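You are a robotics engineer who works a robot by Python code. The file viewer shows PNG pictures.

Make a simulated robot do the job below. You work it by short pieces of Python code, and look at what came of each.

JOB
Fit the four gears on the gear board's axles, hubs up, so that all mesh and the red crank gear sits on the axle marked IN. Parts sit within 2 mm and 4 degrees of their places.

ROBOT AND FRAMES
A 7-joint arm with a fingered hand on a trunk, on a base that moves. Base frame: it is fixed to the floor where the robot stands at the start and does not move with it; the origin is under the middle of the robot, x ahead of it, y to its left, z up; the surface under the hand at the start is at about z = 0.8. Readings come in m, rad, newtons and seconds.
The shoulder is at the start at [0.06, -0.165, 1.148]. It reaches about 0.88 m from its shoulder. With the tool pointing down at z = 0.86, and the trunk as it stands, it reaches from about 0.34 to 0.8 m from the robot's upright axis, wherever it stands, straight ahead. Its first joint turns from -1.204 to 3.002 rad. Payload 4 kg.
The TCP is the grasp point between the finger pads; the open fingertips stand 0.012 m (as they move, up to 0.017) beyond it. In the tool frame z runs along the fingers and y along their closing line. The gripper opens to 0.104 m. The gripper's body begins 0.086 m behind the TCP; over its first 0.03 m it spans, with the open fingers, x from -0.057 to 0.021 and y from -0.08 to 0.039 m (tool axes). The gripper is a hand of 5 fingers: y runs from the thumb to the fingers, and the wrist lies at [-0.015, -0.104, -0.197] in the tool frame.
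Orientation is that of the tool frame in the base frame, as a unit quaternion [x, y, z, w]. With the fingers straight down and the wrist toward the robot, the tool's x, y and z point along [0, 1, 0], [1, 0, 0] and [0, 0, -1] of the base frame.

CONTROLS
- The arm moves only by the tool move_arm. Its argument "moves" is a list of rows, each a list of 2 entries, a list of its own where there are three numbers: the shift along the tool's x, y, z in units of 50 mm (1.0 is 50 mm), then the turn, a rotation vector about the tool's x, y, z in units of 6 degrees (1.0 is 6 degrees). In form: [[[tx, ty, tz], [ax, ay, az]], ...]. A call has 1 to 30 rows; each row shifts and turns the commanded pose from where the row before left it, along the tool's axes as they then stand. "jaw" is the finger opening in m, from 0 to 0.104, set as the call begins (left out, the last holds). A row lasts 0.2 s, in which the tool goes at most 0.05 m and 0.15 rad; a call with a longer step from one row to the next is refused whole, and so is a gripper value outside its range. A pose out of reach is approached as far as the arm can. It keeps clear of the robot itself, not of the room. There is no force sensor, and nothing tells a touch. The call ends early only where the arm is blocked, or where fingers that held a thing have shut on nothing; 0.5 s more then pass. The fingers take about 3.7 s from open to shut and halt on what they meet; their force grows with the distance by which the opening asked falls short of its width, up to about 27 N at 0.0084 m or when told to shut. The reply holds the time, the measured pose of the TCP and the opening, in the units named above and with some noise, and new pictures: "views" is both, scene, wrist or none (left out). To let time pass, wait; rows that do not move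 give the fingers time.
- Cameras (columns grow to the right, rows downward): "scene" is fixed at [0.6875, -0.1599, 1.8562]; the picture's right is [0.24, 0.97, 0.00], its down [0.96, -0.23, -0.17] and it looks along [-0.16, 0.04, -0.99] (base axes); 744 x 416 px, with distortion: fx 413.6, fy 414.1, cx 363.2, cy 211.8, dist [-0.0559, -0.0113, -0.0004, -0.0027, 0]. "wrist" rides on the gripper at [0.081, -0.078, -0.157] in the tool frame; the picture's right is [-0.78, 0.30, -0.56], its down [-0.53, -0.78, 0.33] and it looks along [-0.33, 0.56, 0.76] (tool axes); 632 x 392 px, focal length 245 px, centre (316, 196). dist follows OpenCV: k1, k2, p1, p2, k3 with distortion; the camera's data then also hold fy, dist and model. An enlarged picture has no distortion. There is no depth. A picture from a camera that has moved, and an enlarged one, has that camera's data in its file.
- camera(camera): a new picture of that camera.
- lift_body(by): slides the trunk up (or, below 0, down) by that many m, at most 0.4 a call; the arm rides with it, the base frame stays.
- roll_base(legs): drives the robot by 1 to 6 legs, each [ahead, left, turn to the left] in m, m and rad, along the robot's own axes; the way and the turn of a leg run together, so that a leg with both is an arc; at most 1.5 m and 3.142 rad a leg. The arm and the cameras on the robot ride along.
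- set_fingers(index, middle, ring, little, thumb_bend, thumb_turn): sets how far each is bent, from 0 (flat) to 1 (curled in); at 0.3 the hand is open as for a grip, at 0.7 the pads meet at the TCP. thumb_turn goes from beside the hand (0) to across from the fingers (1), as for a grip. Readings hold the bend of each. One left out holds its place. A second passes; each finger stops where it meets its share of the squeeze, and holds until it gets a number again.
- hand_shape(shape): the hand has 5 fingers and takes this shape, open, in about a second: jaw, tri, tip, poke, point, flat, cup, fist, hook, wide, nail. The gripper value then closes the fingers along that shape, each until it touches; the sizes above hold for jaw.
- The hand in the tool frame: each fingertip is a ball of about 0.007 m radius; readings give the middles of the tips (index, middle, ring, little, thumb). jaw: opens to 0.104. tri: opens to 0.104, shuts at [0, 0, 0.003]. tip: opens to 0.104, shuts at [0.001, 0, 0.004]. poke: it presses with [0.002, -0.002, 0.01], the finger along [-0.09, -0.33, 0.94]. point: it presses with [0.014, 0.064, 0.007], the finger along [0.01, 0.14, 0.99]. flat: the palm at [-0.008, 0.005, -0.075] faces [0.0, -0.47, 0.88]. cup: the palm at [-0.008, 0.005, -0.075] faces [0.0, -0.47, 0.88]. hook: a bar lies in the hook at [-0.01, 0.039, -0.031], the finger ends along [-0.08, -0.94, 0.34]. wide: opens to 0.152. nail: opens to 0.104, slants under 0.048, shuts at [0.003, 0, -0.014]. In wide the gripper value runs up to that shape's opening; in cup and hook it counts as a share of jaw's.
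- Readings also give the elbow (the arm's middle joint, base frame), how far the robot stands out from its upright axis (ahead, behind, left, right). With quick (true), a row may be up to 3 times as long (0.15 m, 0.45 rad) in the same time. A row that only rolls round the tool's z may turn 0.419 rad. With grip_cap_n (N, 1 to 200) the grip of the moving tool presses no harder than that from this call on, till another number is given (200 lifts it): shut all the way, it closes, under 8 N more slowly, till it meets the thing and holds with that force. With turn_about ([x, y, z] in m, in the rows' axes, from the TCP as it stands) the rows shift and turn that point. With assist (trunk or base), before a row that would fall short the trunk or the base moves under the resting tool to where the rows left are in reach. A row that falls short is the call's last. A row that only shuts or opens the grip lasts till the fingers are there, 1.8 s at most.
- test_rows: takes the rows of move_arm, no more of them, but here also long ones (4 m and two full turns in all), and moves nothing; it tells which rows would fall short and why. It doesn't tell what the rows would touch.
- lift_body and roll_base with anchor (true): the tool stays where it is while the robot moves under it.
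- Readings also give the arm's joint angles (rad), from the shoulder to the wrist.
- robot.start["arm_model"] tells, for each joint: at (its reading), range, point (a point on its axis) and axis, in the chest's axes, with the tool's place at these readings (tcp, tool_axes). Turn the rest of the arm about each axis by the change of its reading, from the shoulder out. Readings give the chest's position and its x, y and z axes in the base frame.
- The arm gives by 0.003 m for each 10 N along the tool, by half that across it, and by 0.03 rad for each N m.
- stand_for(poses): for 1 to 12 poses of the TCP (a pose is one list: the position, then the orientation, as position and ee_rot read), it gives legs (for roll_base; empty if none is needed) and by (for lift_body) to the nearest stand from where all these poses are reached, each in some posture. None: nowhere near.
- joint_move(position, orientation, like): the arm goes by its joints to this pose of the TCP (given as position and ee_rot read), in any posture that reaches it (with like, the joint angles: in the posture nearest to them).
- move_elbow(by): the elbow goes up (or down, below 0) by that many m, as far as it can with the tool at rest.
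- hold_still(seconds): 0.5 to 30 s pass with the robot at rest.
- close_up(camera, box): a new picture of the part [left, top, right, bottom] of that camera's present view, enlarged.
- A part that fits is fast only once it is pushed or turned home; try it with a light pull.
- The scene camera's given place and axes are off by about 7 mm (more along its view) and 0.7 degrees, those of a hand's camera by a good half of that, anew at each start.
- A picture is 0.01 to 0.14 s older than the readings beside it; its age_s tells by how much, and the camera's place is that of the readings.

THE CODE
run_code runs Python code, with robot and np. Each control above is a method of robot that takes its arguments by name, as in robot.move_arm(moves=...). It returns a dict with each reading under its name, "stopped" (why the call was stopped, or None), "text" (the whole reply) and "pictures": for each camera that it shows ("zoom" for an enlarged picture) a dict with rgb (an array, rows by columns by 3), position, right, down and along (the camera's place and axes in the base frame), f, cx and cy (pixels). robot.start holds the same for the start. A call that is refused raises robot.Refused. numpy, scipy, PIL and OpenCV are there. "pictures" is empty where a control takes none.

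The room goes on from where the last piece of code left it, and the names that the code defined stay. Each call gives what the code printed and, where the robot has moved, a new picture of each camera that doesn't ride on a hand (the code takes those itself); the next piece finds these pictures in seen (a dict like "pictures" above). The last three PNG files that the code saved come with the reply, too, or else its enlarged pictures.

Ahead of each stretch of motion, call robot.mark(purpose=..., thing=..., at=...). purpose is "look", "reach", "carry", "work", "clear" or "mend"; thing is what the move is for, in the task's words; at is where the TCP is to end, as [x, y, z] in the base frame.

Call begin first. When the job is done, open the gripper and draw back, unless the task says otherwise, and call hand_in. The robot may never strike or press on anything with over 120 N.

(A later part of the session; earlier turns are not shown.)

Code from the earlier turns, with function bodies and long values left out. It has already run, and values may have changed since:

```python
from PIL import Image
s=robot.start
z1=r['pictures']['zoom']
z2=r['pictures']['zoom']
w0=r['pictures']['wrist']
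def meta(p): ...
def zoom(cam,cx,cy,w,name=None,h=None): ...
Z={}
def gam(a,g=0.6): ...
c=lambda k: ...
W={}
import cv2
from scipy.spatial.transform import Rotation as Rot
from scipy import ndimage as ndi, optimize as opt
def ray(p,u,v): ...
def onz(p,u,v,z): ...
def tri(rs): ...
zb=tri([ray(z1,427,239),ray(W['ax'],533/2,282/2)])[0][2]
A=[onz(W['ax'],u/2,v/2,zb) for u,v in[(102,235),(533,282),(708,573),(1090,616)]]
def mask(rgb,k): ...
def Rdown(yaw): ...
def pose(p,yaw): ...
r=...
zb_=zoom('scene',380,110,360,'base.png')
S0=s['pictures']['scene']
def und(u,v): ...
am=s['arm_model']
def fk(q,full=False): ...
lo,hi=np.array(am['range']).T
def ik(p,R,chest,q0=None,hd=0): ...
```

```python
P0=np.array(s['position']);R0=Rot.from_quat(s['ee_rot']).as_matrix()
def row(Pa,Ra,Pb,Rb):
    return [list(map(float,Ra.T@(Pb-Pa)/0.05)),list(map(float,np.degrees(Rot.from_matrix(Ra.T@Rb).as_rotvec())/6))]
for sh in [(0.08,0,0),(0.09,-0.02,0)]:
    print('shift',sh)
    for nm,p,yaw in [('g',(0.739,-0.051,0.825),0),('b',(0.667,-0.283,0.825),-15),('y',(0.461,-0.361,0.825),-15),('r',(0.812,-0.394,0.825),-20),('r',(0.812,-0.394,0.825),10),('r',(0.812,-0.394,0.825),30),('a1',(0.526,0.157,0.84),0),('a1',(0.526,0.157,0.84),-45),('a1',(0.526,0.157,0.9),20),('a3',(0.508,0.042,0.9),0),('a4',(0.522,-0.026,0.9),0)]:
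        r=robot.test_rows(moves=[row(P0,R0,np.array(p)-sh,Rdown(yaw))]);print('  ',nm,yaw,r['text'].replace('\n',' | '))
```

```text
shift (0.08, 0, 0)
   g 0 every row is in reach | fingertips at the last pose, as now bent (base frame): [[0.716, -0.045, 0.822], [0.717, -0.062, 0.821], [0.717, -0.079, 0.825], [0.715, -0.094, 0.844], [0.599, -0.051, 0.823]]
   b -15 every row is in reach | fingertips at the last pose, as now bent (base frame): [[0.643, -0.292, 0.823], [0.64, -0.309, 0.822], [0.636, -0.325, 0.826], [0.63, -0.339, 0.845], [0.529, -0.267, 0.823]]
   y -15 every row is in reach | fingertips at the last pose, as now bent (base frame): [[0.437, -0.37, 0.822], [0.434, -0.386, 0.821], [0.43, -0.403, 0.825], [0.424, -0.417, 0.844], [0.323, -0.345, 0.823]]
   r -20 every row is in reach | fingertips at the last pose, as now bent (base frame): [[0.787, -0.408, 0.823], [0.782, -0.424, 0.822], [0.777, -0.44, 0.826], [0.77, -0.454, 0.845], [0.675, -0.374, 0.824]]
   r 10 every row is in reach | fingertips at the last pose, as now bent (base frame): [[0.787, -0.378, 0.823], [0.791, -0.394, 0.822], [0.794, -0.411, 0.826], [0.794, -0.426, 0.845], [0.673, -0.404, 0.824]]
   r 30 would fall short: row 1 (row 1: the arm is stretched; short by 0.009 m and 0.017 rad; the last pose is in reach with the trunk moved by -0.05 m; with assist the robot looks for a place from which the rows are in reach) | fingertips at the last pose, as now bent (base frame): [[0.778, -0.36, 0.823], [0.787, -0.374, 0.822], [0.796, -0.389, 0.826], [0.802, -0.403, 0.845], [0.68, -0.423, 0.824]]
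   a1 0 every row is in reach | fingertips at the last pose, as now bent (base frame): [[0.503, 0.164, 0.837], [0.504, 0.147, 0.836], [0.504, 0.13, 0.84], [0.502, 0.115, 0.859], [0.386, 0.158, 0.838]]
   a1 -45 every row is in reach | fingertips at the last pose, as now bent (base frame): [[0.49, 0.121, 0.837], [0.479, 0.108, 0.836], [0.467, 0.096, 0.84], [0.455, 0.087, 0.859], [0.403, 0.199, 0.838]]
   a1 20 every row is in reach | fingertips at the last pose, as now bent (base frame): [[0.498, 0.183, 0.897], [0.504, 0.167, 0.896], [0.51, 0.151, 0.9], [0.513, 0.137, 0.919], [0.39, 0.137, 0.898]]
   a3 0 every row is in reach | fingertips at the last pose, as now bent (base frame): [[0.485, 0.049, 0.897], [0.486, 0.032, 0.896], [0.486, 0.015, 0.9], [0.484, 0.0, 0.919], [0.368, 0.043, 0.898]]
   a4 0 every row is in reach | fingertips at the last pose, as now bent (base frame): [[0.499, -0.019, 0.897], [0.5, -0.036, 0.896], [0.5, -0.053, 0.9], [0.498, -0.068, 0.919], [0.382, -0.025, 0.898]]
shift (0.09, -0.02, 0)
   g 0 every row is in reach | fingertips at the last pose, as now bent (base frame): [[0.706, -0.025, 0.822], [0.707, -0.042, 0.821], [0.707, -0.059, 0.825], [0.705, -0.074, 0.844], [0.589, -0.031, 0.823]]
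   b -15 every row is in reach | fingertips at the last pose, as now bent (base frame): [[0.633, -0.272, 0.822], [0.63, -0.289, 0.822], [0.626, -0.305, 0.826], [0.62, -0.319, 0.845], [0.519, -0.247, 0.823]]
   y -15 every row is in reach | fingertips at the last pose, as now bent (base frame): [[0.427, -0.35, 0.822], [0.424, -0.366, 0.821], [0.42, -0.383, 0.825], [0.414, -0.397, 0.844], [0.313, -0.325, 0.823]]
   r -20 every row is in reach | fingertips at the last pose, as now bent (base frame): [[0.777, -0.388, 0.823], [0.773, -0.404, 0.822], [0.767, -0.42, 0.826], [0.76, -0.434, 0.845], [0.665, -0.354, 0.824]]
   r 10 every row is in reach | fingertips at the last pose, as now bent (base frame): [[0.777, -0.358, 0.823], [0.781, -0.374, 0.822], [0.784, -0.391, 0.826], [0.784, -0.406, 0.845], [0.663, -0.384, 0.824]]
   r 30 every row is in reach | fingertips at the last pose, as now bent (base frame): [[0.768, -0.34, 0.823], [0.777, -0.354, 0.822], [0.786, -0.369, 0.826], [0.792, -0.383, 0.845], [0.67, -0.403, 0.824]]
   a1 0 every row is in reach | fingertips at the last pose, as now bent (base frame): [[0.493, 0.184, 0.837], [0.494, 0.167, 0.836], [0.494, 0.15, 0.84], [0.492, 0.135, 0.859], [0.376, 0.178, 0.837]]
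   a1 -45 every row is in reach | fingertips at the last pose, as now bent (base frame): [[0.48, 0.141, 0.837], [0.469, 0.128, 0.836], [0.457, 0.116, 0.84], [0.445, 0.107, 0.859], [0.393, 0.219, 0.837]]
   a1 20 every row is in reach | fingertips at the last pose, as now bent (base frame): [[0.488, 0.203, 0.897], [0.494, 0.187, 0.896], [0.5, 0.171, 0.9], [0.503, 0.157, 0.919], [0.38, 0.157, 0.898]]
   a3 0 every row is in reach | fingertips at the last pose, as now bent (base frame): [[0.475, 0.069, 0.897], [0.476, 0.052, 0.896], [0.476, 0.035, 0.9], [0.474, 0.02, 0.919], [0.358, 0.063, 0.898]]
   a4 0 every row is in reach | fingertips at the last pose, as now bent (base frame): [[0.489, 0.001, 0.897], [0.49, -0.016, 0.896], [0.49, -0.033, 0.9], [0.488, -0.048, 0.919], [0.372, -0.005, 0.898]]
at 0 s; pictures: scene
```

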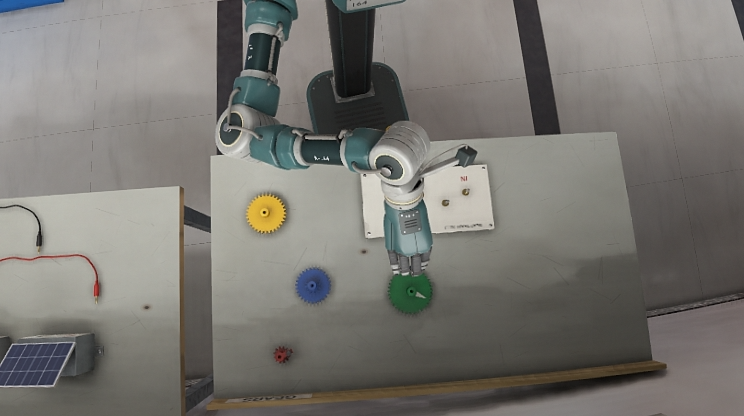

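```python
import pickle
def orth(M):
    U,_,Vt=np.linalg.svd(M);return U@Vt
CAL={'scene':np.zeros(6),'wrist':np.zeros(6)}   # camera-frame shift, rotvec
def nomRC(p): return orth(np.array([p['right'],p['down'],p['along']]).T),np.array(p['position'],float)
def RC(p,cal=None):
    R,C=nomRC(p);c=(cal or CAL)[p['cam']]
    return R@Rot.from_rotvec(c[3:]).as_matrix(),C+R@c[:3]
def proj(p,X,rc=None):
    R,C=rc or RC(p);Y=(np.asarray(X)-C)@R
    return np.stack([p['cx']+p['f']*Y[...,0]/Y[...,2],p['cy']+p['f']*Y[...,1]/Y[...,2]],-1)
def back(p,uv,z,rc=None):
    R,C=rc or RC(p);uv=np.asarray(uv,float)
    d=np.stack([(uv[...,0]-p['cx'])/p['f'],(uv[...,1]-p['cy'])/p['f'],np.ones(uv.shape[:-1])],-1)@R.T
    return C+d*((z-C[2])/d[...,2])[...,None]
def full(cam):
    p=robot.camera(camera=cam)['pictures'][cam];p['cam']=cam;return p
def zoom(cam,cx,cy,w):
    Wd,H=(744,416) if cam=='scene' else (632,392)
    w=min(w,Wd);h=w*H/Wd
    cx=np.clip(cx,w/2,Wd-w/2);cy=np.clip(cy,h/2,H-h/2)
    z=robot.close_up(camera=cam,box=[float(cx-w/2),float(cy-h/2),float(cx+w/2),float(cy+h/2)])['pictures']['zoom'];z['cam']=cam
    return z
def look(fp,X,w):
    uv=proj(fp,X);cam=fp['cam']
    if cam=='scene':
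        x=(uv-[fp['cx'],fp['cy']])/fp['f'];r2=x@x;uv=x*(1-.0559*r2-.0113*r2*r2)*fp['f']+[fp['cx'],fp['cy']]
    H,Wd=fp['rgb'].shape[:2]
    R,C=RC(fp)
    if not(0<uv[0]<Wd and 0<uv[1]<H) or (np.asarray(X)-C)@R[:,2]<0: return None
    return zoom(cam,uv[0],uv[1],w)
def sheet(ims,name,cols=3,scale=1,g=1):
    ims=[i['rgb'] if isinstance(i,dict) else i for i in ims if i is not None]
    h=max(i.shape[0] for i in ims);w=max(i.shape[1] for i in ims);cols=min(cols,len(ims));n=-(-len(ims)//cols)
    o=np.zeros((n*h,cols*w,3),np.uint8)
    for k,i in enumerate(ims): o[k//cols*h:k//cols*h+i.shape[0],k%cols*w:k%cols*w+i.shape[1]]=i
    Image.fromarray(gam(o,g)).resize((int(o.shape[1]*scale),int(o.shape[0]*scale)),Image.LANCZOS).save(name)
for d in (z1,z2,*Z.values(),S0): d['cam']='scene'
for d in (w0,*W.values()): d['cam']='wrist'
PT={}
for i,(u,v) in enumerate([(102,235),(533,282),(708,573),(1090,616)]): PT['a%d'%(i+1)]=back(W['ax'],[u/2,v/2],0.81)
for i,uv in enumerate([(573,106),(600,323),(139,354),(123,135)]): PT['s%d'%(i+1)]=back(z1,uv,0.81)
PT.update(g=np.array([.739,-.051,.81]),b=np.array([.667,-.2834,.81]),y=np.array([.461,-.361,.81]),r=np.array([.8124,-.3944,.81]))
print(PT)
ST=[]
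def station(names,cam='wrist',w=None):
    fp=full(cam);d={'full':fp}
    for n in names:
        z=look(fp,PT[n]+([0,0,.012] if n[0]!='s' else 0),(w or {}).get(n,105 if cam=='wrist' else 110))
        if z is not None: d[n]=z
    ST.append(d);return d
d0=station(['a1','a2','a3','a4','s1','s2','s3','s4','g'])
d1=station(['a1','a2','s1','s2','s3','s4','g','b','y','r'],'scene')
print(d0.keys());sheet(list(d0.values()),'a.png');sheet([d1[k] for k in('a1','s1','s3','s4')],'b.png',2)
```

```text
{'a1': array([0.5273, 0.157 , 0.81  ]), 'a2': array([0.543 , 0.0991, 0.81  ]), 'a3': array([0.509 , 0.0423, 0.81  ]), 'a4': array([ 0.5223, -0.0258,  0.81  ]), 's1': array([0.4769, 0.2176, 0.81  ]), 's2': array([0.6274, 0.1921, 0.81  ]), 's3': array([ 0.5738, -0.1173,  0.81  ]), 's4': array([ 0.4229, -0.0916,  0.81  ]), 'g': array([ 0.739, -0.051,  0.81 ]), 'b': array([ 0.667 , -0.2834,  0.81  ]), 'y': array([ 0.461, -0.361,  0.81 ]), 'r': array([ 0.8124, -0.3944,  0.81  ])}
dict_keys(['full', 'a1', 'a2', 'a3', 'a4', 's2', 's3', 'g'])
at 0 s; pictures: a.png, b.png
```

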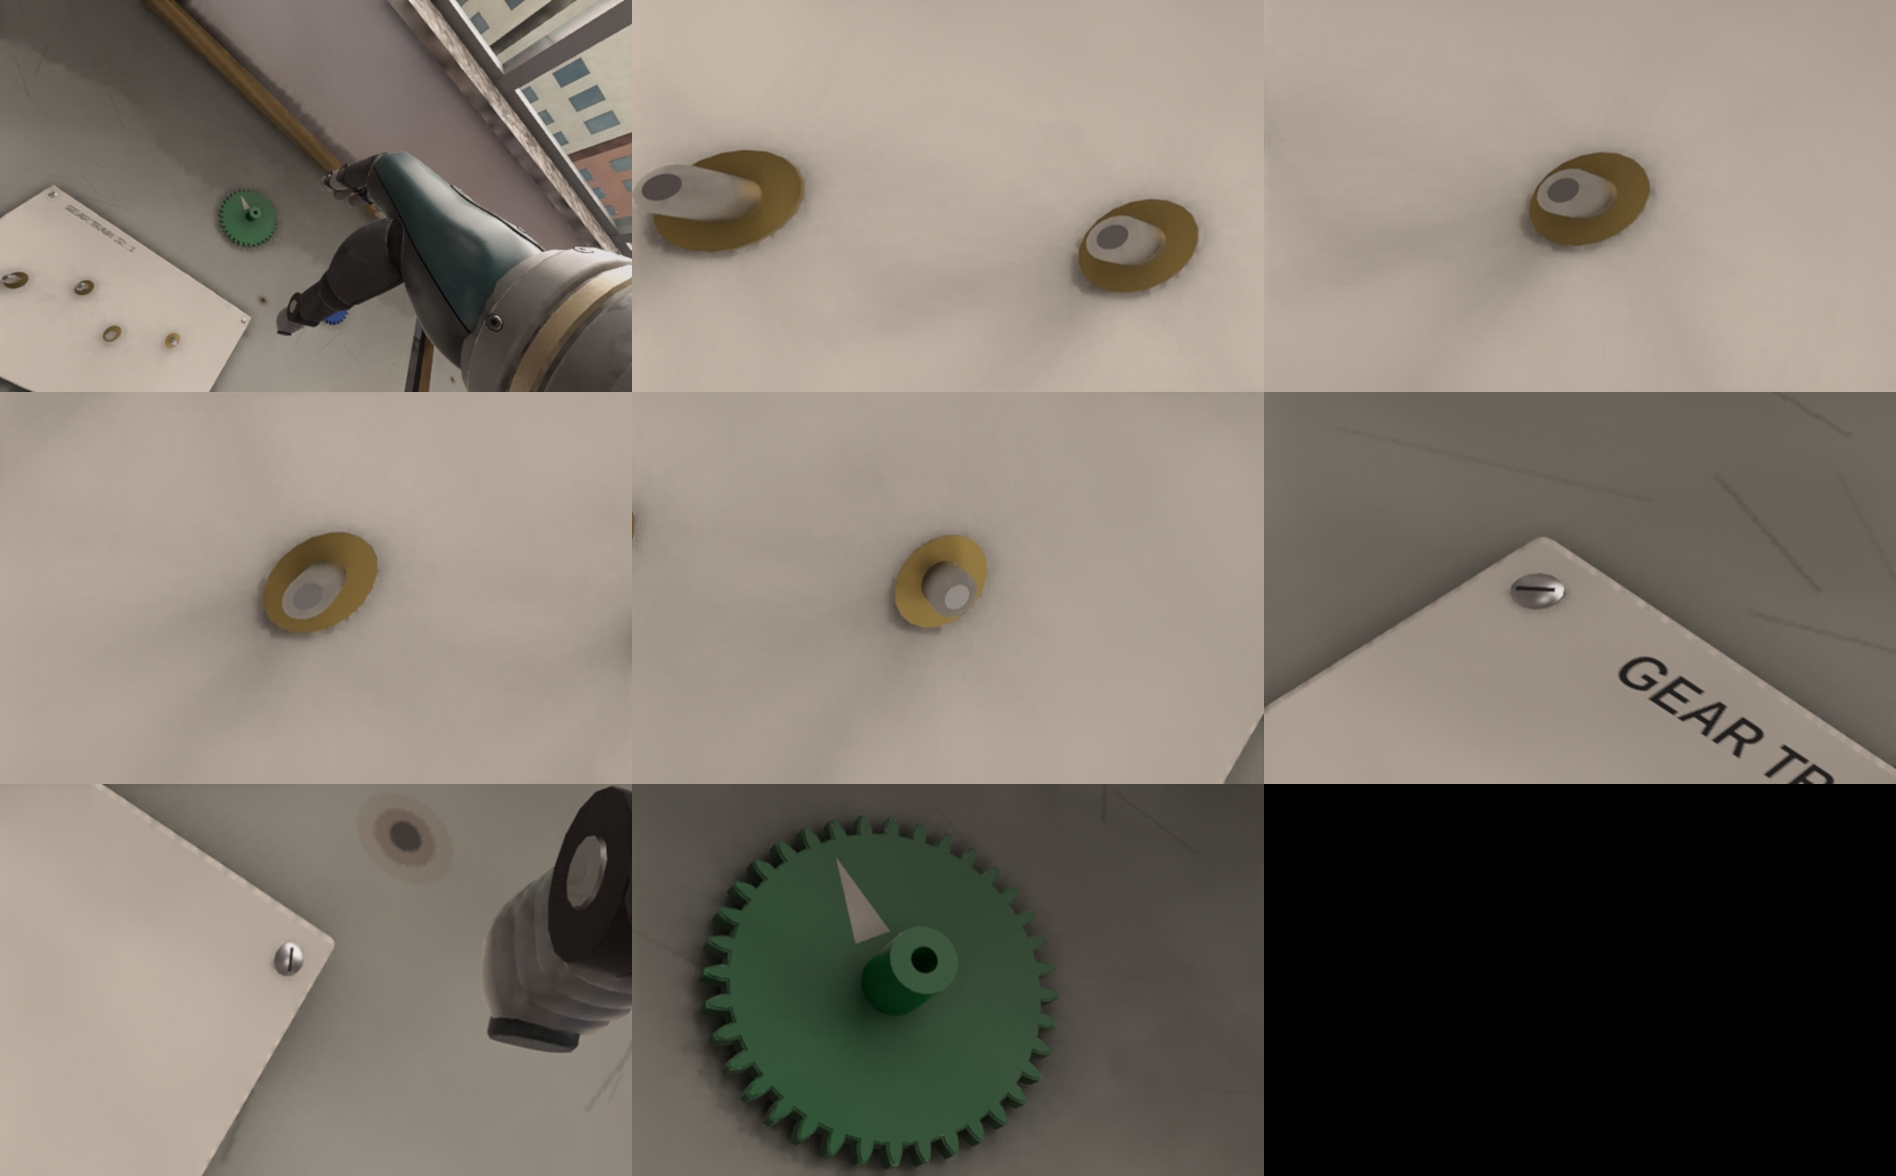

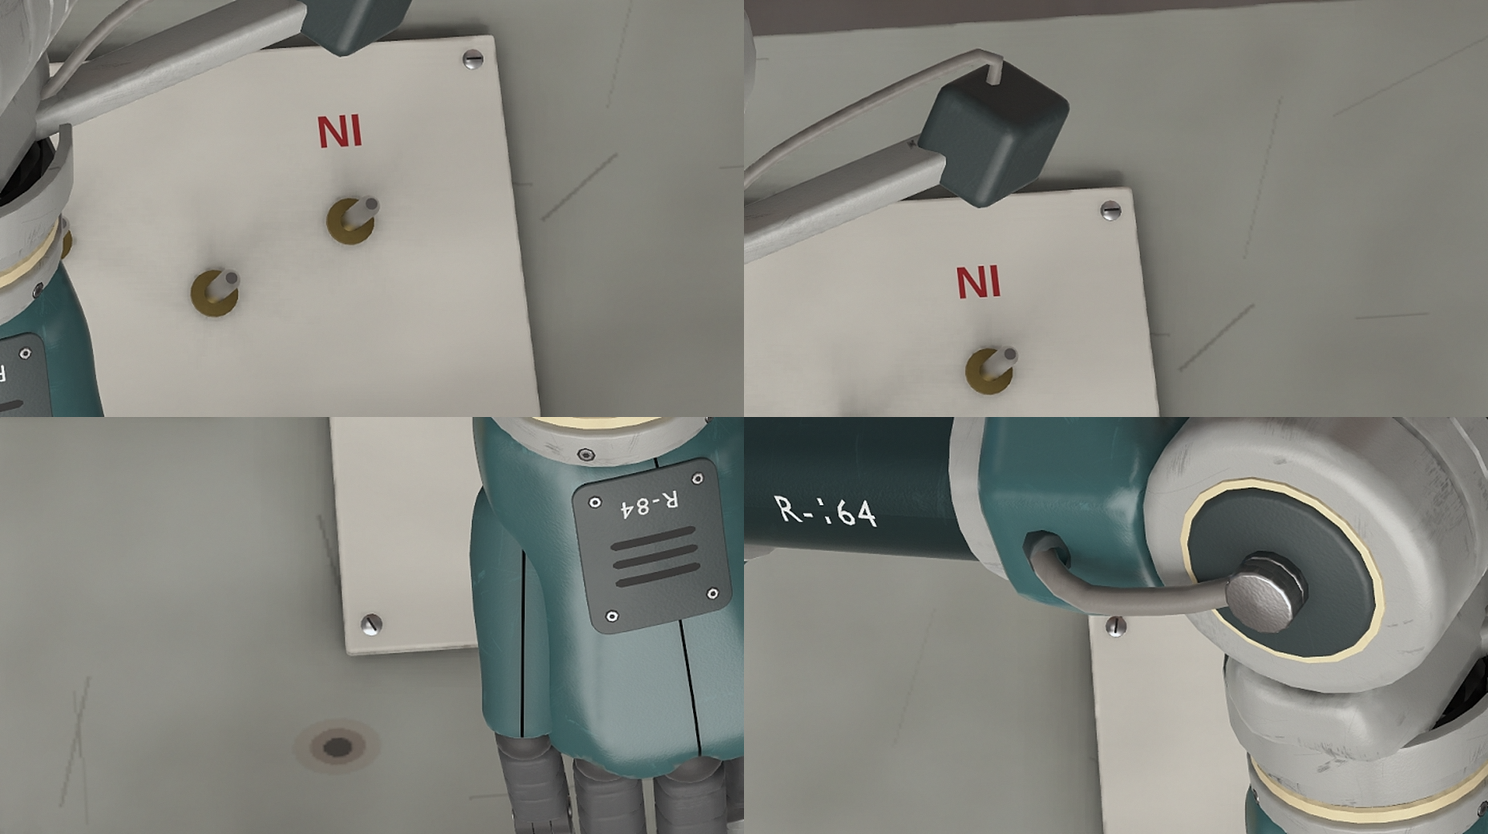

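```python
robot.mark(purpose='reach',thing='green gear',at=[0.739,-0.051,0.825])
r=robot.roll_base(legs=[[0.09,-0.015,0.0]]);print(r['text'])
LAST=r
d2=station(['a1','a2','a3','a4','s1','s2','s3','s4','g','b','r'])
print(d2.keys(),meta(d2['full']));sheet(list(d2.values()),'a.png')
```

```text
t: 1.6
position: [0.7153, -0.0582, 1.0779]
ee_rot: [0.707, 0.707, 0.0, -0.002]
opening: 0.1038
shape: jaw
bend: [0.3, 0.3, 0.3, 0.3, 0.3, 0.97]
fingertips: [[0.0064, 0.0578, 0.0028], [-0.0122, 0.0599, 0.0044], [-0.028, 0.0589, 0.0002], [-0.0427, 0.057, -0.0194], [0.0, -0.0587, 0.0025]]
joint angles: [1.419, 0.421, -0.951, 1.604, 0.85, -1.761, 0.88]
elbow: [0.4606, -0.3026, 1.1101]
trunk travel left (down, up): [-0.643, 0.267]
robot x, y, heading: [0.0878, -0.0136, 0.002]
stands out: [0.702, 0.24, 0.24, 0.37]
chest position: [0.0919, -0.0171, 1.1477]
chest axes: [[1.0, -0.0003, -0.0036], [0.0003, 1.0, 0.0019], [0.0036, -0.0019, 1.0]]
dict_keys(['full', 's3', 'g', 'b', 'r']) {'position': array([0.6374, 0.0249, 1.2355]), 'right': array([ 0.2983, -0.778 ,  0.553 ]), 'down': array([-0.7791, -0.5332, -0.3298]), 'along': array([ 0.5514, -0.3325, -0.7651]), 'f': 245.2, 'cx': 316.0, 'cy': 196.0, 'age_s': 0.03, 'cam': 'wrist'}
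at 2 s; pictures: scene, a.png
```

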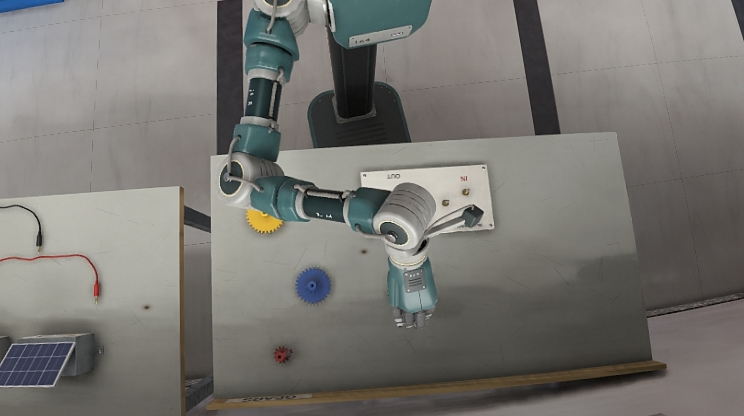

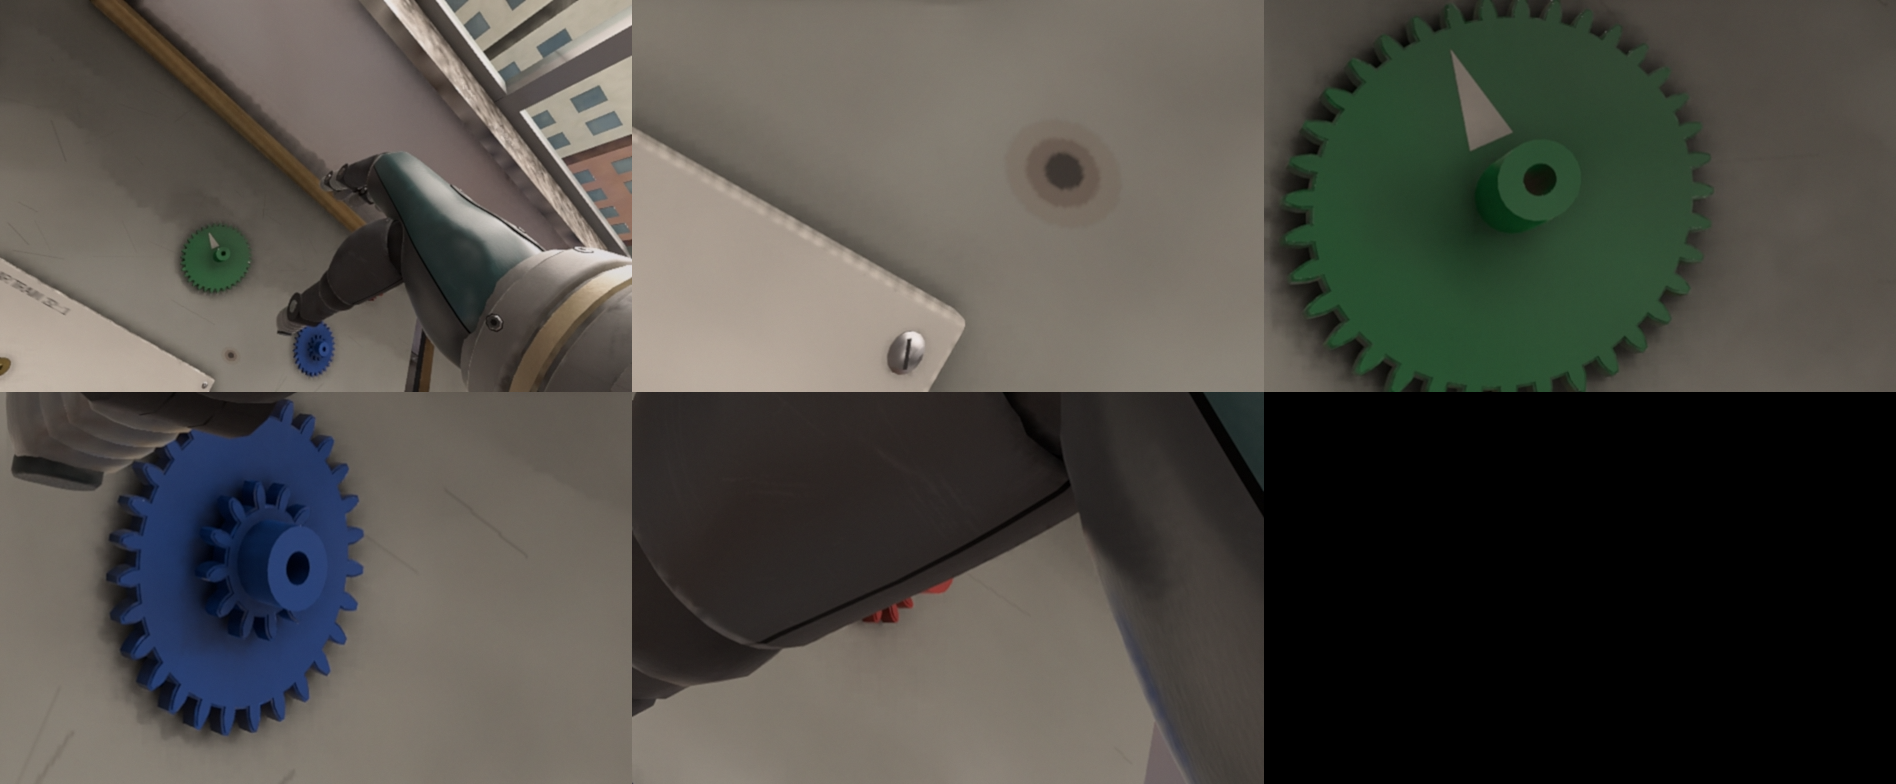

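```python
d2['g']=look(d2['full'],PT['g']+[0,0,-.005],140)
PT['k']=back(d1['s3'],[338,747-417],0.8)
d2['k']=d2['s3'];d0['k']=d0['s3'];d1['k']=d1['s3']
from scipy.spatial.transform import Slerp
CMD=[np.array(LAST['position']),Rdown(0.06)]
LOG=[]
def path(way,step=0.03,ang=0.1,ease=True,blend=0.0):
    # way: list of (P,R); returns smooth list of poses
    Ps=[CMD[0]]+[np.array(w[0],float) for w in way];Rs=[CMD[1]]+[w[1] for w in way]
    L=[max(np.linalg.norm(Ps[i+1]-Ps[i])/step,Rot.from_matrix(Rs[i].T@Rs[i+1]).magnitude()/ang,1e-6) for i in range(len(way))]
    T=np.r_[0,np.cumsum(L)];sl=Slerp(T,Rot.from_matrix(np.array(Rs)))
    n=max(1,int(np.ceil(T[-1])))
    w=np.ones(n)
    if ease and n>=3: w=np.r_[.33,.67,np.ones(n-2),.67,.33]
    t=np.minimum(np.cumsum(w)/w.sum()*T[-1],T[-1])
    PP=np.array(Ps);f=lambda t:np.stack([np.interp(t,T,PP[:,k]) for k in range(3)],-1)
    out=[]
    for x in t:
        b=min(blend,x,T[-1]-x)
        out.append((f(np.linspace(x-b,x+b,21)).mean(0),sl(x).as_matrix()))
    return out
def rows_of(ps):
    a=tuple(CMD);o=[]
    for b in ps: o.append(row(*a,*b));a=b
    return o
def run(ps,**kw):
    global LAST
    r=robot.move_arm(moves=rows_of(ps),**kw);LAST=r
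    CMD[0],CMD[1]=ps[-1][0].copy(),ps[-1][1].copy()
    R=Rot.from_quat(r['ee_rot']).as_matrix()
    e=np.array(r['position'])-CMD[0];er=Rot.from_matrix(R@CMD[1].T).as_rotvec()
    LOG.append((CMD[0].copy(),CMD[1].copy(),r))
    print('t',r['t'],'stopped',r['stopped'],'pos',r['position'],'err mm',(e*1e3).round(1),'deg',np.degrees(er).round(2),'open',r['opening'],'q',r['joint angles'],'chest',r['chest position'])
    print('   tips',r['fingertips'],r['bend'])
    if r['stopped']: print(r['text'])
    return r
def go(way,step=0.03,ang=0.1,blend=0,ease=True,**kw): return run(path(way,step,ang,ease,blend),**kw)
r=robot.hand_shape(shape='tri');print(r['text'])
CMD[0]=(CMD[0]+np.array(r['position']))/2
go([((0.741,-0.047,0.885),Rdown(0))],step=0.025,jaw=0.05)
d3=station(['s3','k','g','b','r'],w={'g':250})
d3['gh']=look(d3['full'],PT['g']+[0,0,.01],105)
d3['tcp']=zoom('wrist',315,240,200)
print(d3.keys());sheet(list(d3.values()),'a.png',g=.7)
```

```text
t: 2.5
position: [0.7136, -0.0557, 1.0784]
ee_rot: [0.707, 0.707, 0.0, -0.001]
opening: 0.1021
shape: tri
bend: [0.31, 0.3, 0.93, 0.92, 0.3, 0.97]
fingertips: [[0.0093, 0.058, 0.0026], [-0.0083, 0.059, 0.0046], [-0.0251, -0.0074, -0.051], [-0.0365, -0.0089, -0.0563], [0.0, -0.0587, 0.0025]]
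joint angles: [1.419, 0.421, -0.949, 1.606, 0.85, -1.763, 0.88]
elbow: [0.4622, -0.3062, 1.1108]
trunk travel left (down, up): [-0.643, 0.267]
robot x, y, heading: [0.0882, -0.0137, 0.002]
stands out: [0.701, 0.24, 0.24, 0.37]
chest position: [0.0919, -0.017, 1.1477]
chest axes: [[1.0, -0.0002, -0.0031], [0.0002, 1.0, 0.0019], [0.0031, -0.0019, 1.0]]
t 5.6 stopped None pos [0.7406, -0.0457, 0.8872] err mm [-0.4  1.3  2.2] deg [0.08 0.08 0.  ] open 0.0495 q [1.112, 0.426, -1.087, 1.536, 0.613, -1.426, 0.929] chest [0.0927, -0.0173, 1.1496]
   tips [[0.0093, 0.0326, 0.005], [-0.0098, 0.0319, 0.0035], [-0.0252, -0.0072, -0.0558], [-0.036, -0.01, -0.0621], [0.0005, -0.0328, 0.003]] [0.5, 0.51, 0.95, 0.96, 0.51, 1.0]
dict_keys(['full', 'g', 'r', 'gh', 'tcp'])
at 6 s; pictures: scene, a.png
```

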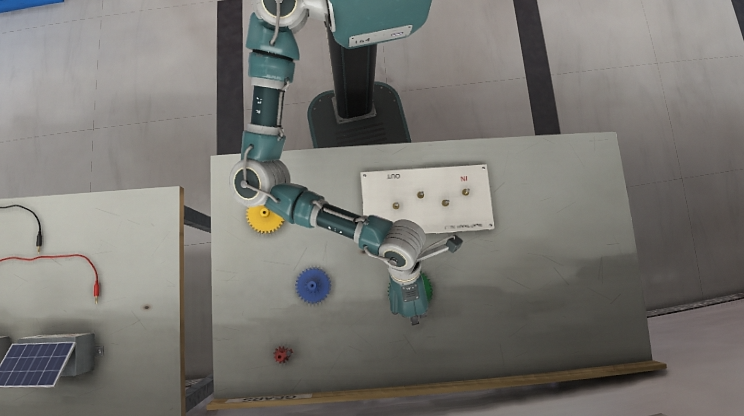

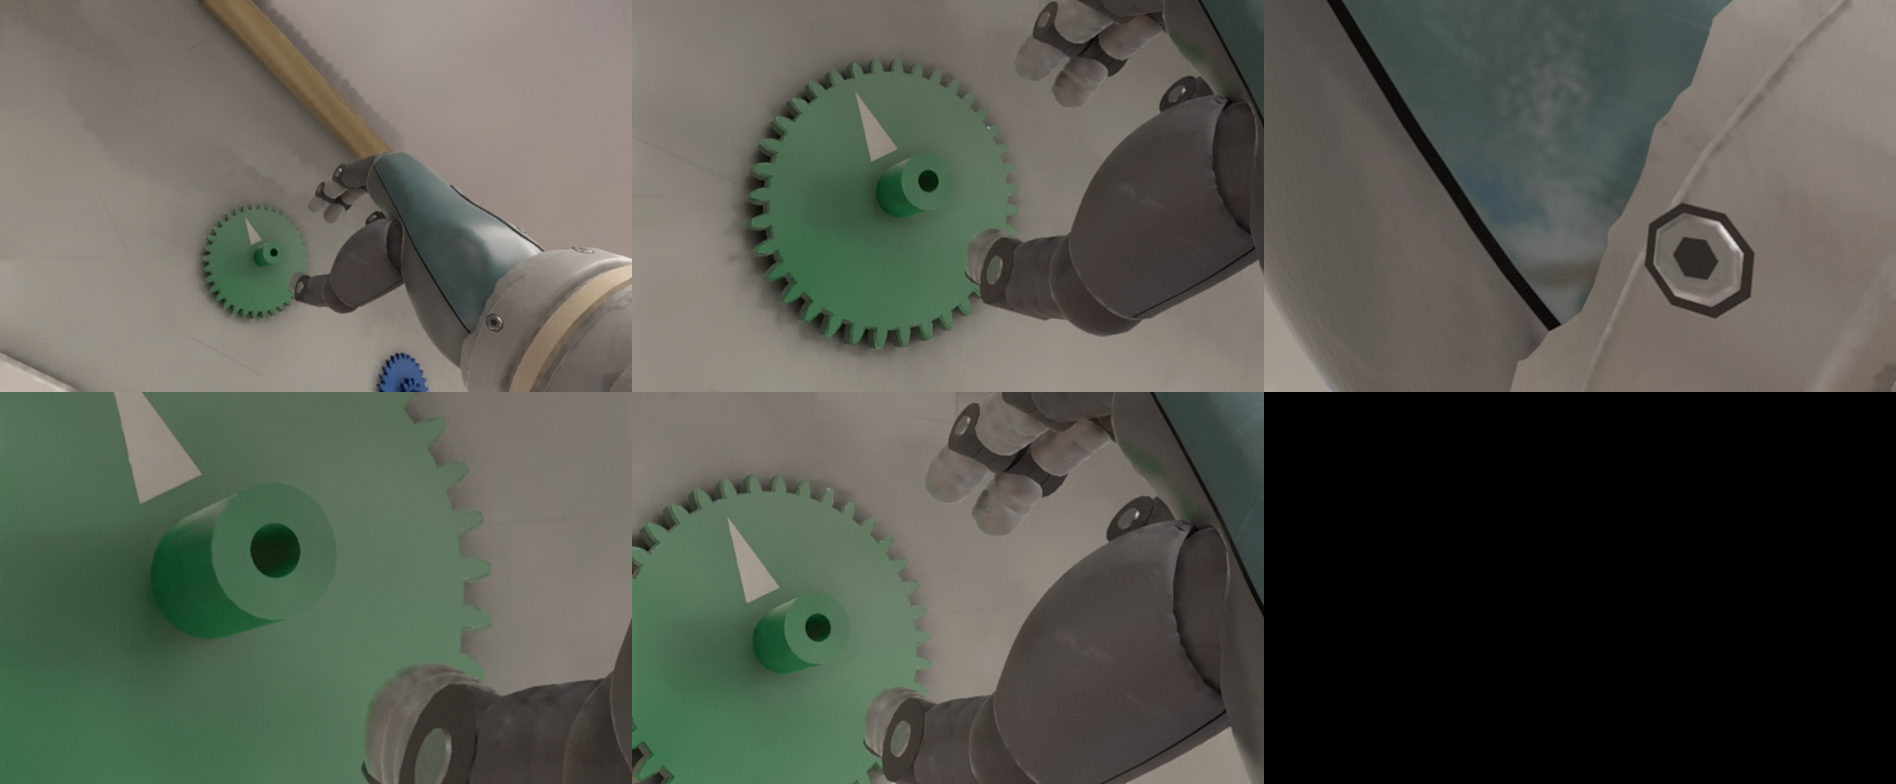

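```python
d4=station(['a1','a2','a3','a4','s1','s2','s3','s4','b','r'],'scene')
d3.pop('r');d2.pop('r');d3['b']=zoom('wrist',400,370,105)
def samp(img,uv):
    uv=np.asarray(uv)
    if img.ndim==2: return ndi.map_coordinates(img,[uv[...,1]-.5,uv[...,0]-.5],order=1,mode='nearest')
    return np.stack([samp(img[...,k],uv) for k in range(img.shape[2])],-1)
def rect(p,X,half,n=400,R=np.eye(3),rc=None):
    g=np.linspace(-half,half,n);G=np.array(X)+np.stack(np.broadcast_arrays(-g[:,None],-g[None,:],0.),-1)@R.T
    return samp(p['rgb'].astype(float),proj(p,G,rc)).astype(np.uint8)   # up=+x, left=+y
def chroma(rgb,k):
    a=ndi.gaussian_filter(rgb.astype(float),(.7,.7,0));R,G,B=a[...,0],a[...,1],a[...,2];s=R+G+B+30
    return {'y':(R+G-2*B)/s,'b':(B-R)/s*1.5,'g':(G-R)/s*2,'r':(R-G)/s*2}[k]
def circ(p,X,r,srch=0.004,rr=0.15,ch=None,R=np.eye(3),rc=None,frac=None):
    img=ndi.gaussian_filter(np.sqrt(p['rgb'].astype(float)),(.8,.8,0)) if ch is None else chroma(p['rgb'],ch)[...,None]*10
    rc=rc or RC(p);X=np.array(X,float)
    px=np.linalg.norm(X-rc[1])/p['f']*0.9
    th=np.linspace(0,2*np.pi,72,endpoint=False);D=np.c_[np.cos(th),np.sin(th),0*th]@R.T
    best=(-1,)
    if srch>0:
        st=max(px*1.2,srch/22);g=np.arange(-srch,srch+1e-9,st);C=X+np.stack(np.broadcast_arrays(g[:,None],g[None,:],0.),-1).reshape(-1,3)@R.T
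        for q in np.linspace(r*(1-rr),r*(1+rr),max(1,int(2*r*rr/st)+1) if rr else 1) if 2*r*rr>st else [r]:
            a=samp(img,proj(p,C[:,None]+D[::3]*(q-st),rc))-samp(img,proj(p,C[:,None]+D[::3]*(q+st),rc))
            sc=np.sqrt(np.linalg.norm(a,axis=-1) if ch is None else np.maximum(a[...,0],0)).mean(1)
            if sc.max()>best[0]: best=(sc.max(),C[sc.argmax()],q)
        _,X,r=best
    for w in (4,3,2.5):
        t=np.linspace(-w,w,41)*px
        I=samp(img,proj(p,X+D[:,None]*(r+t)[None,:,None],rc))
        Gm=ndi.gaussian_filter1d(I,0.8*px/(t[1]-t[0]),axis=1,order=1,mode='nearest')
        Gm=np.linalg.norm(Gm,axis=-1) if ch is None else -Gm[...,0]
        j=Gm.argmax(1);ok=(j>2)&(j<38)&(Gm.max(1)>0.25*np.median(Gm.max(1)))
        A=np.c_[np.cos(th),np.sin(th),np.ones(72)][ok];b=t[j][ok]/px
        o=opt.least_squares(lambda x:A@x-b,np.zeros(3),loss='cauchy',f_scale=.4)
        X=X+R@np.r_[o.x[:2],0]*px;r+=o.x[2]*px
    return dict(X=X,r=r,uv=proj(p,X,rc),q=float((abs(o.fun)<.8).sum()/72),ring=proj(p,X+D*r,rc),p=p)
def draw(p,pts,sc=2,g=.7,crop=None):
    im=cv2.resize(gam(p['rgb'],g),None,fx=sc,fy=sc,interpolation=cv2.INTER_CUBIC)
    cols=[(255,0,0),(0,255,255),(255,0,255),(255,255,255),(0,0,255),(255,128,0)]
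    for i,P in enumerate(pts):
        for u,v in np.reshape(P,(-1,2))*sc:
            if 0<=u<im.shape[1] and 0<=v<im.shape[0]: im[int(v),int(u)]=cols[i%6]
    if crop is not None:
        c,h=crop;im=cv2.getRectSubPix(im,(int(2*h),int(2*h)),(float(c[0]*sc),float(c[1]*sc)))
    return im
ims=[]
for d in (d0,d4):
    for n in ('a1','a2','a3','a4'):
        c=circ(d[n],PT[n],0.009,0.008,ch='y');t=circ(d[n],c['X']+[0,0,.031],0.0023,0.002,rr=.1)
        print(n,c['X'],round(c['r'],5),c['q'],t['X'],round(t['r'],5),t['q'])
        ims.append(draw(d[n],[c['ring'],t['ring']],sc=2 if d is d0 else 4,crop=(c['uv'],170)))
sheet(ims,'a.png',4)
sheet([rect(d1['y'],[.4612,-.3611,.815],.06,700),gam(rect(d4['b'],PT['b'],.06,700)),gam(rect(d4['r'],PT['r'],.04,700)),gam(rect(d3['g'],[.742,-.045,.805],.065,700))],'b.png',2)
```

```text
a1 [0.5273 0.1568 0.81  ] 0.00894 0.8194444444444444 [0.5275 0.1569 0.841 ] 0.00217 1.0
a2 [0.543 0.099 0.81 ] 0.00888 1.0 [0.5432 0.0991 0.841 ] 0.00217 1.0
a3 [0.509  0.0422 0.81  ] 0.00891 1.0 [0.5092 0.0424 0.841 ] 0.00219 1.0
a4 [ 0.5223 -0.0258  0.81  ] 0.00899 0.9305555555555556 [ 0.5225 -0.0255  0.841 ] 0.0022 1.0
a1 [0.5286 0.1529 0.81  ] 0.00903 0.8333333333333334 [0.5286 0.1534 0.841 ] 0.00226 1.0
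a2 [0.5435 0.0939 0.81  ] 0.00903 0.8333333333333334 [0.5436 0.0943 0.841 ] 0.00224 1.0
a3 [0.5081 0.0368 0.81  ] 0.00903 0.8333333333333334 [0.5081 0.0372 0.841 ] 0.00223 1.0
a4 [ 0.5206 -0.0324  0.81  ] 0.00905 0.8472222222222222 [ 0.5206 -0.032   0.841 ] 0.00224 1.0
at 6 s; pictures: a.png, b.png
```

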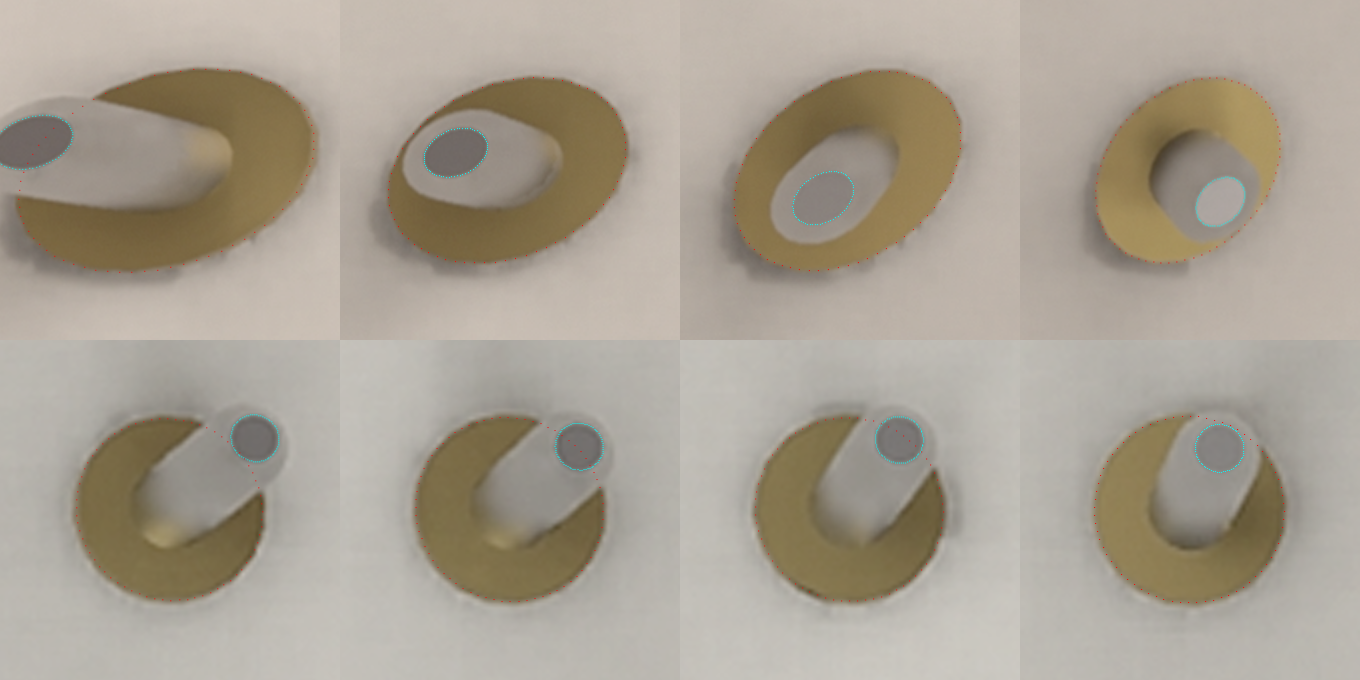

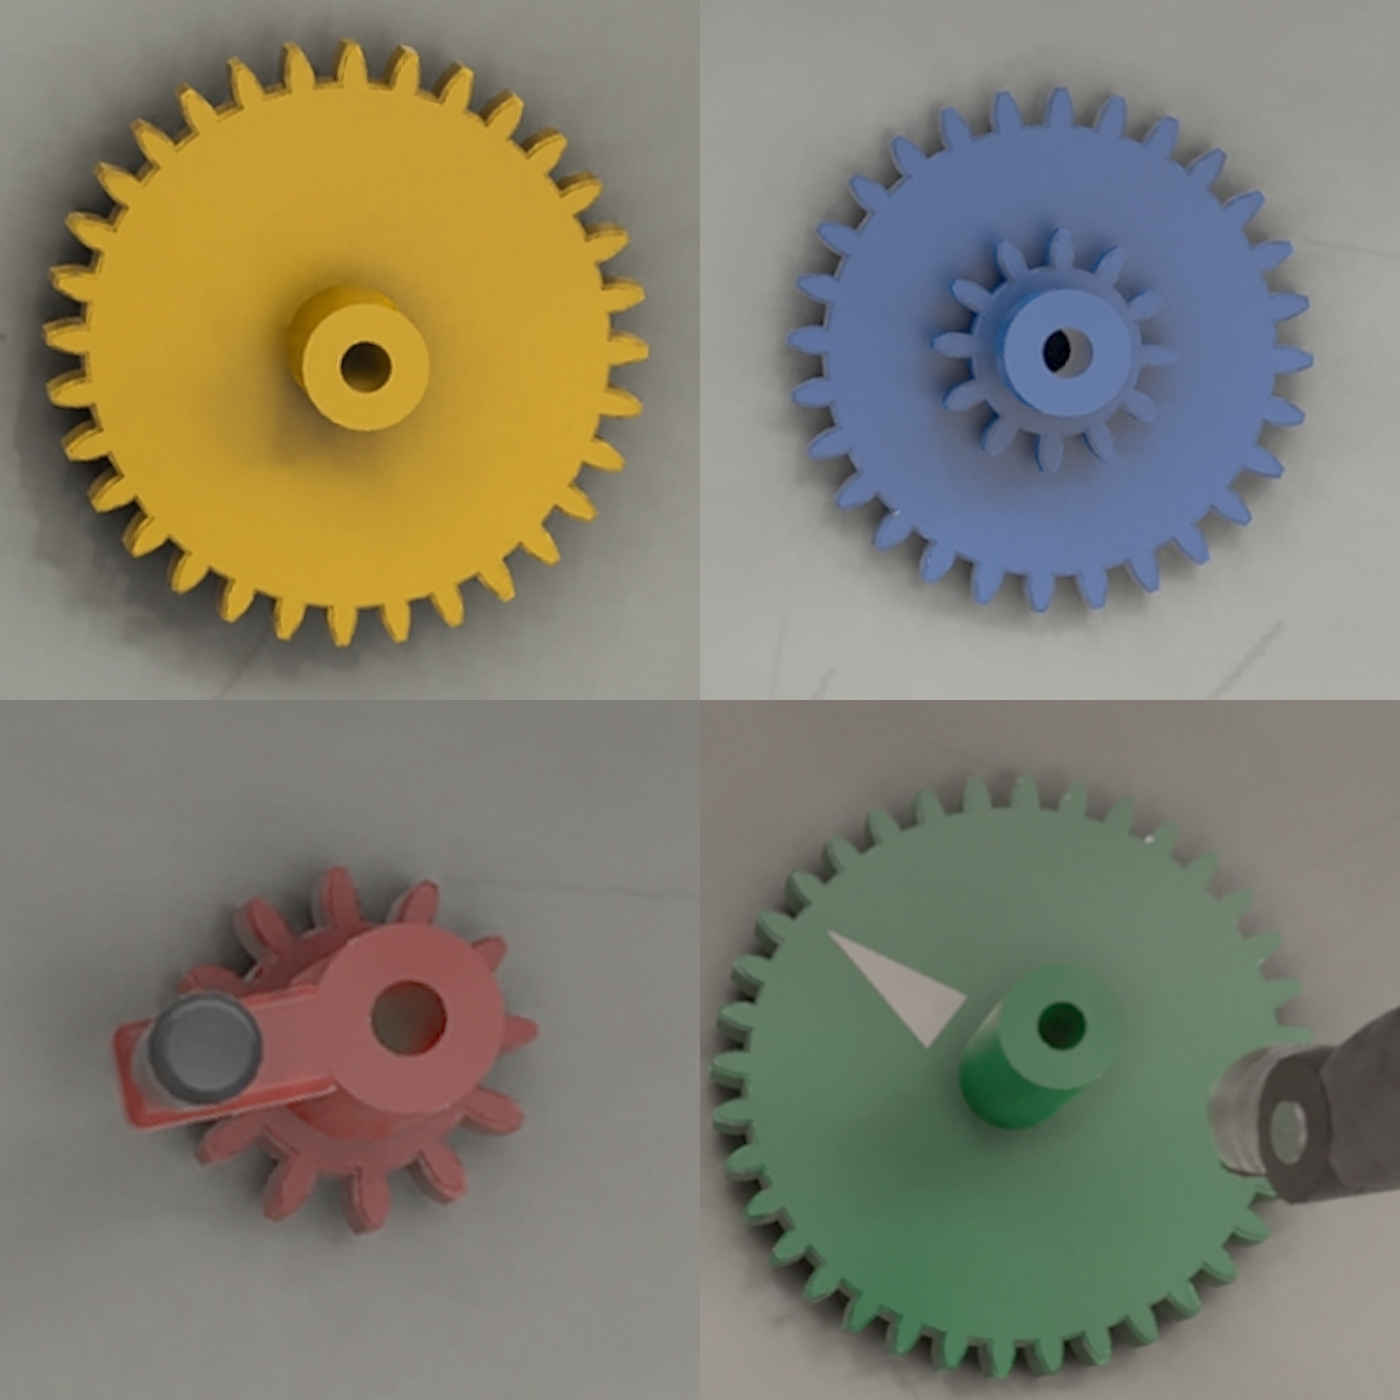

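```python
NT={'g':36,'b':28,'y':32,'r':12}
SH=dict(ded=.00375,add=.003,w0=.0021,w1=.0019,w2=.0008,th=.008,c=.0005,rh=.0105,ri=.0043,Hg=.032,Hb=.036,Hy=.04,Hr=.032,zy=.01,zp=.018)
def profile(N,sh):
    rp=N*.0015;r0=rp-sh['ded'];r2=rp+sh['add']
    co=np.polyfit([r0,rp,r2],[sh['w0'],sh['w1'],sh['w2']],2)
    r=r0+(r2-r0)*np.array([0,.22,.42,.62,.82,1]);w=np.polyval(co,r);dw=np.polyval(np.polyder(co),r)
    a=np.pi/N
    P=np.r_[np.c_[r,-w],[[r2,0]],np.c_[r,w][::-1],[[r0*np.cos(a),r0*np.sin(a)]]]
    Nn=np.r_[np.c_[-dw,-np.ones(6)],[[1,0]],np.c_[-dw,np.ones(6)][::-1],[[np.cos(a),np.sin(a)]]];Nn/=np.linalg.norm(Nn,axis=1)[:,None]
    use=np.ones(14,bool);use[[0,5,7,12]]=False
    e=np.exp(2j*a*np.arange(N))[:,None]
    P=((P[:,0]+1j*P[:,1])*e).ravel();Nn=((Nn[:,0]+1j*Nn[:,1])*e).ravel()
    return np.c_[P.real,P.imag],np.c_[Nn.real,Nn.imag],np.tile(use,N)
TH=np.linspace(0,2*np.pi,60,endpoint=False);CD=np.c_[np.cos(TH),np.sin(TH)]
def z3(P,z): return np.c_[P,np.full(len(P),z)]
def model(k,sh):
    P,Nn,use=profile(NT[k],sh);z0=sh['zy'] if k=='y' else 0;H=sh['H'+k]
    X=np.r_[z3(P,z0+sh['c']),z3(P,z0+sh['th']-sh['c']),z3(CD*sh['rh'],H),z3(CD*sh['ri'],H)]
    N=z3(np.r_[Nn,Nn,CD,CD],0);typ=np.r_[np.zeros(len(P)),np.ones(len(P)),np.full(60,2),np.full(60,3)]
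    return X,N,typ,np.r_[use,use,np.ones(120,bool)]
def gR(x): return Rot.from_rotvec([x[3],x[4],0]).as_matrix()@Rot.from_euler('z',x[5]).as_matrix()
def edges(p,k,x,w,rc=None,sh=None):
    sh=sh or SH;rc=rc or RC(p)
    X,N,typ,use=model(k,sh);R=gR(x);Xw=X@R.T+x[:3];T=np.c_[-N[:,1],N[:,0],N[:,2]]@R.T
    uv=proj(p,Xw,rc);t=proj(p,Xw+T*1e-4,rc)-uv;n=np.c_[t[:,1],-t[:,0]];n/=np.linalg.norm(n,axis=1)[:,None]
    n*=np.sign(((proj(p,Xw+N@R.T*1e-4,rc)-uv)*n).sum(1))[:,None]
    H,Wd=p['rgb'].shape[:2];m=np.zeros((H*2,Wd*2),np.uint8);a,b=uv[typ==0],uv[typ==1]
    for f in np.linspace(0,1,14): cv2.fillPoly(m,[np.round(((a*f+b*(1-f))*2-.5)*16).astype(np.int32)],1,shift=4)
    hb=np.r_[uv[typ==2],proj(p,z3(CD*sh['rh'],sh['th'])@R.T+x[:3],rc)]
    cv2.fillConvexPoly(m,cv2.convexHull(np.round((hb*2-.5)*16).astype(np.int32)),1,shift=4)
    m=m.astype(float)
    ok=use&(uv[:,0]>w+2)&(uv[:,0]<Wd-w-2)&(uv[:,1]>w+2)&(uv[:,1]<H-w-2)
    ok&=(typ>1)|((samp(m,(uv+n*1.0)*2)<.2)&(samp(m,(uv+n*2.5)*2)<.2)&(samp(m,(uv+n*4)*2)<.2))
    if 'ch'+k not in p: p['ch'+k]=chroma(p['rgb'],k);p['sq']=ndi.gaussian_filter(np.sqrt(p['rgb'].astype(float)),(.8,.8,0))
    tt=np.arange(-w-1,w+1.01,.2);S=uv[:,None]+n[:,None]*tt[None,:,None]
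    I=samp(p['ch'+k],S);G=-ndi.gaussian_filter1d(I,4,axis=1,order=1,mode='nearest')*5
    h=typ>1;G[h]=np.linalg.norm(ndi.gaussian_filter1d(samp(p['sq'],S[h]),4,axis=1,order=1,mode='nearest'),axis=-1)*5*.2
    j=G.argmax(1);ob=uv+n*tt[j][:,None]
    ins=samp(p['ch'+k],ob-n*np.where(typ==3,-2.5,2.5)[:,None]);out=samp(p['ch'+k],ob+n*3)
    ok&=(j>4)&(j<len(tt)-5)&(G.max(1)>.018)&(ins>.1)&(h|(ins-out>.1))
    i=np.where(ok)[0]
    return dict(i=i,uv=ob[i],n=n[i],typ=typ[i],p=p,k=k)
def eres(E,x,rc=None,X=None):
    X=model(E['k'],SH)[0] if X is None else X
    return ((proj(E['p'],X[E['i']]@gR(x).T+x[:3],rc)-E['uv'])*E['n']).sum(1)
def coarse(p,k,x,srch=.008,rc=None):
    x=np.array(x,float);rc=rc or RC(p);H=SH['H'+k];R=gR(x)
    c=circ(p,x[:3]+R[:,2]*H,SH['ri'],srch,rr=0.05,R=R,rc=rc);x[:3]=c['X']-R[:,2]*H
    return phase(p,k,x,rc)
def phase(p,k,x,rc=None):
    x=x.copy();N=NT[k];th=np.linspace(0,2*np.pi,N*24,endpoint=False);z=(SH['zy'] if k=='y' else 0)+SH['th']/2
    I=samp(chroma(p['rgb'],k),proj(p,z3(np.c_[np.cos(th),np.sin(th)]*(N*.0015+.001),z)@gR(x).T+x[:3],rc))
    x[5]+=np.angle((np.clip(I,0,.3)*np.exp(1j*N*th)).sum())/N;return x
def fitgear(ps,k,x,free=(0,1,2,5),rc=None,ws=(6,4,2.5,2),v=True):
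    x=np.array(x,float);free=list(free);X=model(k,SH)[0]
    rcs=[rc or RC(p) for p in ps]
    for w in ws:
        Es=[edges(p,k,x,w,c) for p,c in zip(ps,rcs)]
        def f(d):
            y=x.copy();y[free]+=d*1e-3;return np.concatenate([eres(E,y,c,X) for E,c in zip(Es,rcs)])
        o=opt.least_squares(f,np.zeros(len(free)),loss='cauchy',f_scale=w/4);x[free]+=o.x*1e-3
    if v: print(k,x[:3],'tilt/phase deg',np.degrees(x[3:]).round(2),'n',len(o.fun),'med',np.median(abs(o.fun)).round(2))
    return x,Es
def showE(E,x,rc=None,sc=2,**kw):
    X=model(E['k'],SH)[0]
    return draw(E['p'],[E['uv'],proj(E['p'],X[E['i']]@gR(x).T+x[:3],rc)],sc,**kw)
ims=[];FG=[]
for d,ns,k in [(d0,['g'],'g'),(d2,['g'],'g'),(d3,['g','gh','tcp'],'g'),(d1,['g'],'g'),(d2,['b'],'b'),(d4,['b'],'b'),(d1,['y'],'y'),(d4,['r'],'r')]:
    x=coarse(d[ns[0]],k,np.r_[PT[k][:2]+([.002,.005] if d[ns[0]]['cam']=='wrist' else 0),.8,0,0,0],.01)
    x,Es=fitgear([d[n] for n in ns],k,x,free=(0,1,2,5) if d[ns[0]]['cam']=='wrist' else (0,1,5));FG.append([d,ns,k,x,Es]);ims.append(showE(Es[0],x))
sheet([ims[i] for i in (2,4,6,7)],'a.png',2,.7)
```

```text
g [ 0.7391 -0.0413  0.7917] tilt/phase deg [ 0.    0.   -2.25] n 394 med 0.86
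g [ 0.7376 -0.0395  0.7913] tilt/phase deg [ 0.    0.   -2.34] n 489 med 0.79
g [ 0.7393 -0.0402  0.7929] tilt/phase deg [ 0.    0.   -2.39] n 845 med 0.85
g [ 0.7383 -0.0505  0.8   ] tilt/phase deg [ 0.    0.   -3.25] n 469 med 0.58
b [ 0.6667 -0.2728  0.8176] tilt/phase deg [0.   0.   4.23] n 35 med 0.89
b [ 0.6669 -0.284   0.8   ] tilt/phase deg [ 0.    0.   -2.36] n 455 med 0.6
y [ 0.4621 -0.3606  0.8   ] tilt/phase deg [ 0.    0.   -0.94] n 370 med 0.77
r [ 0.8133 -0.3961  0.8   ] tilt/phase deg [0.   0.   5.69] n 212 med 0.41
at 6 s; pictures: none, as the robot has not moved
```

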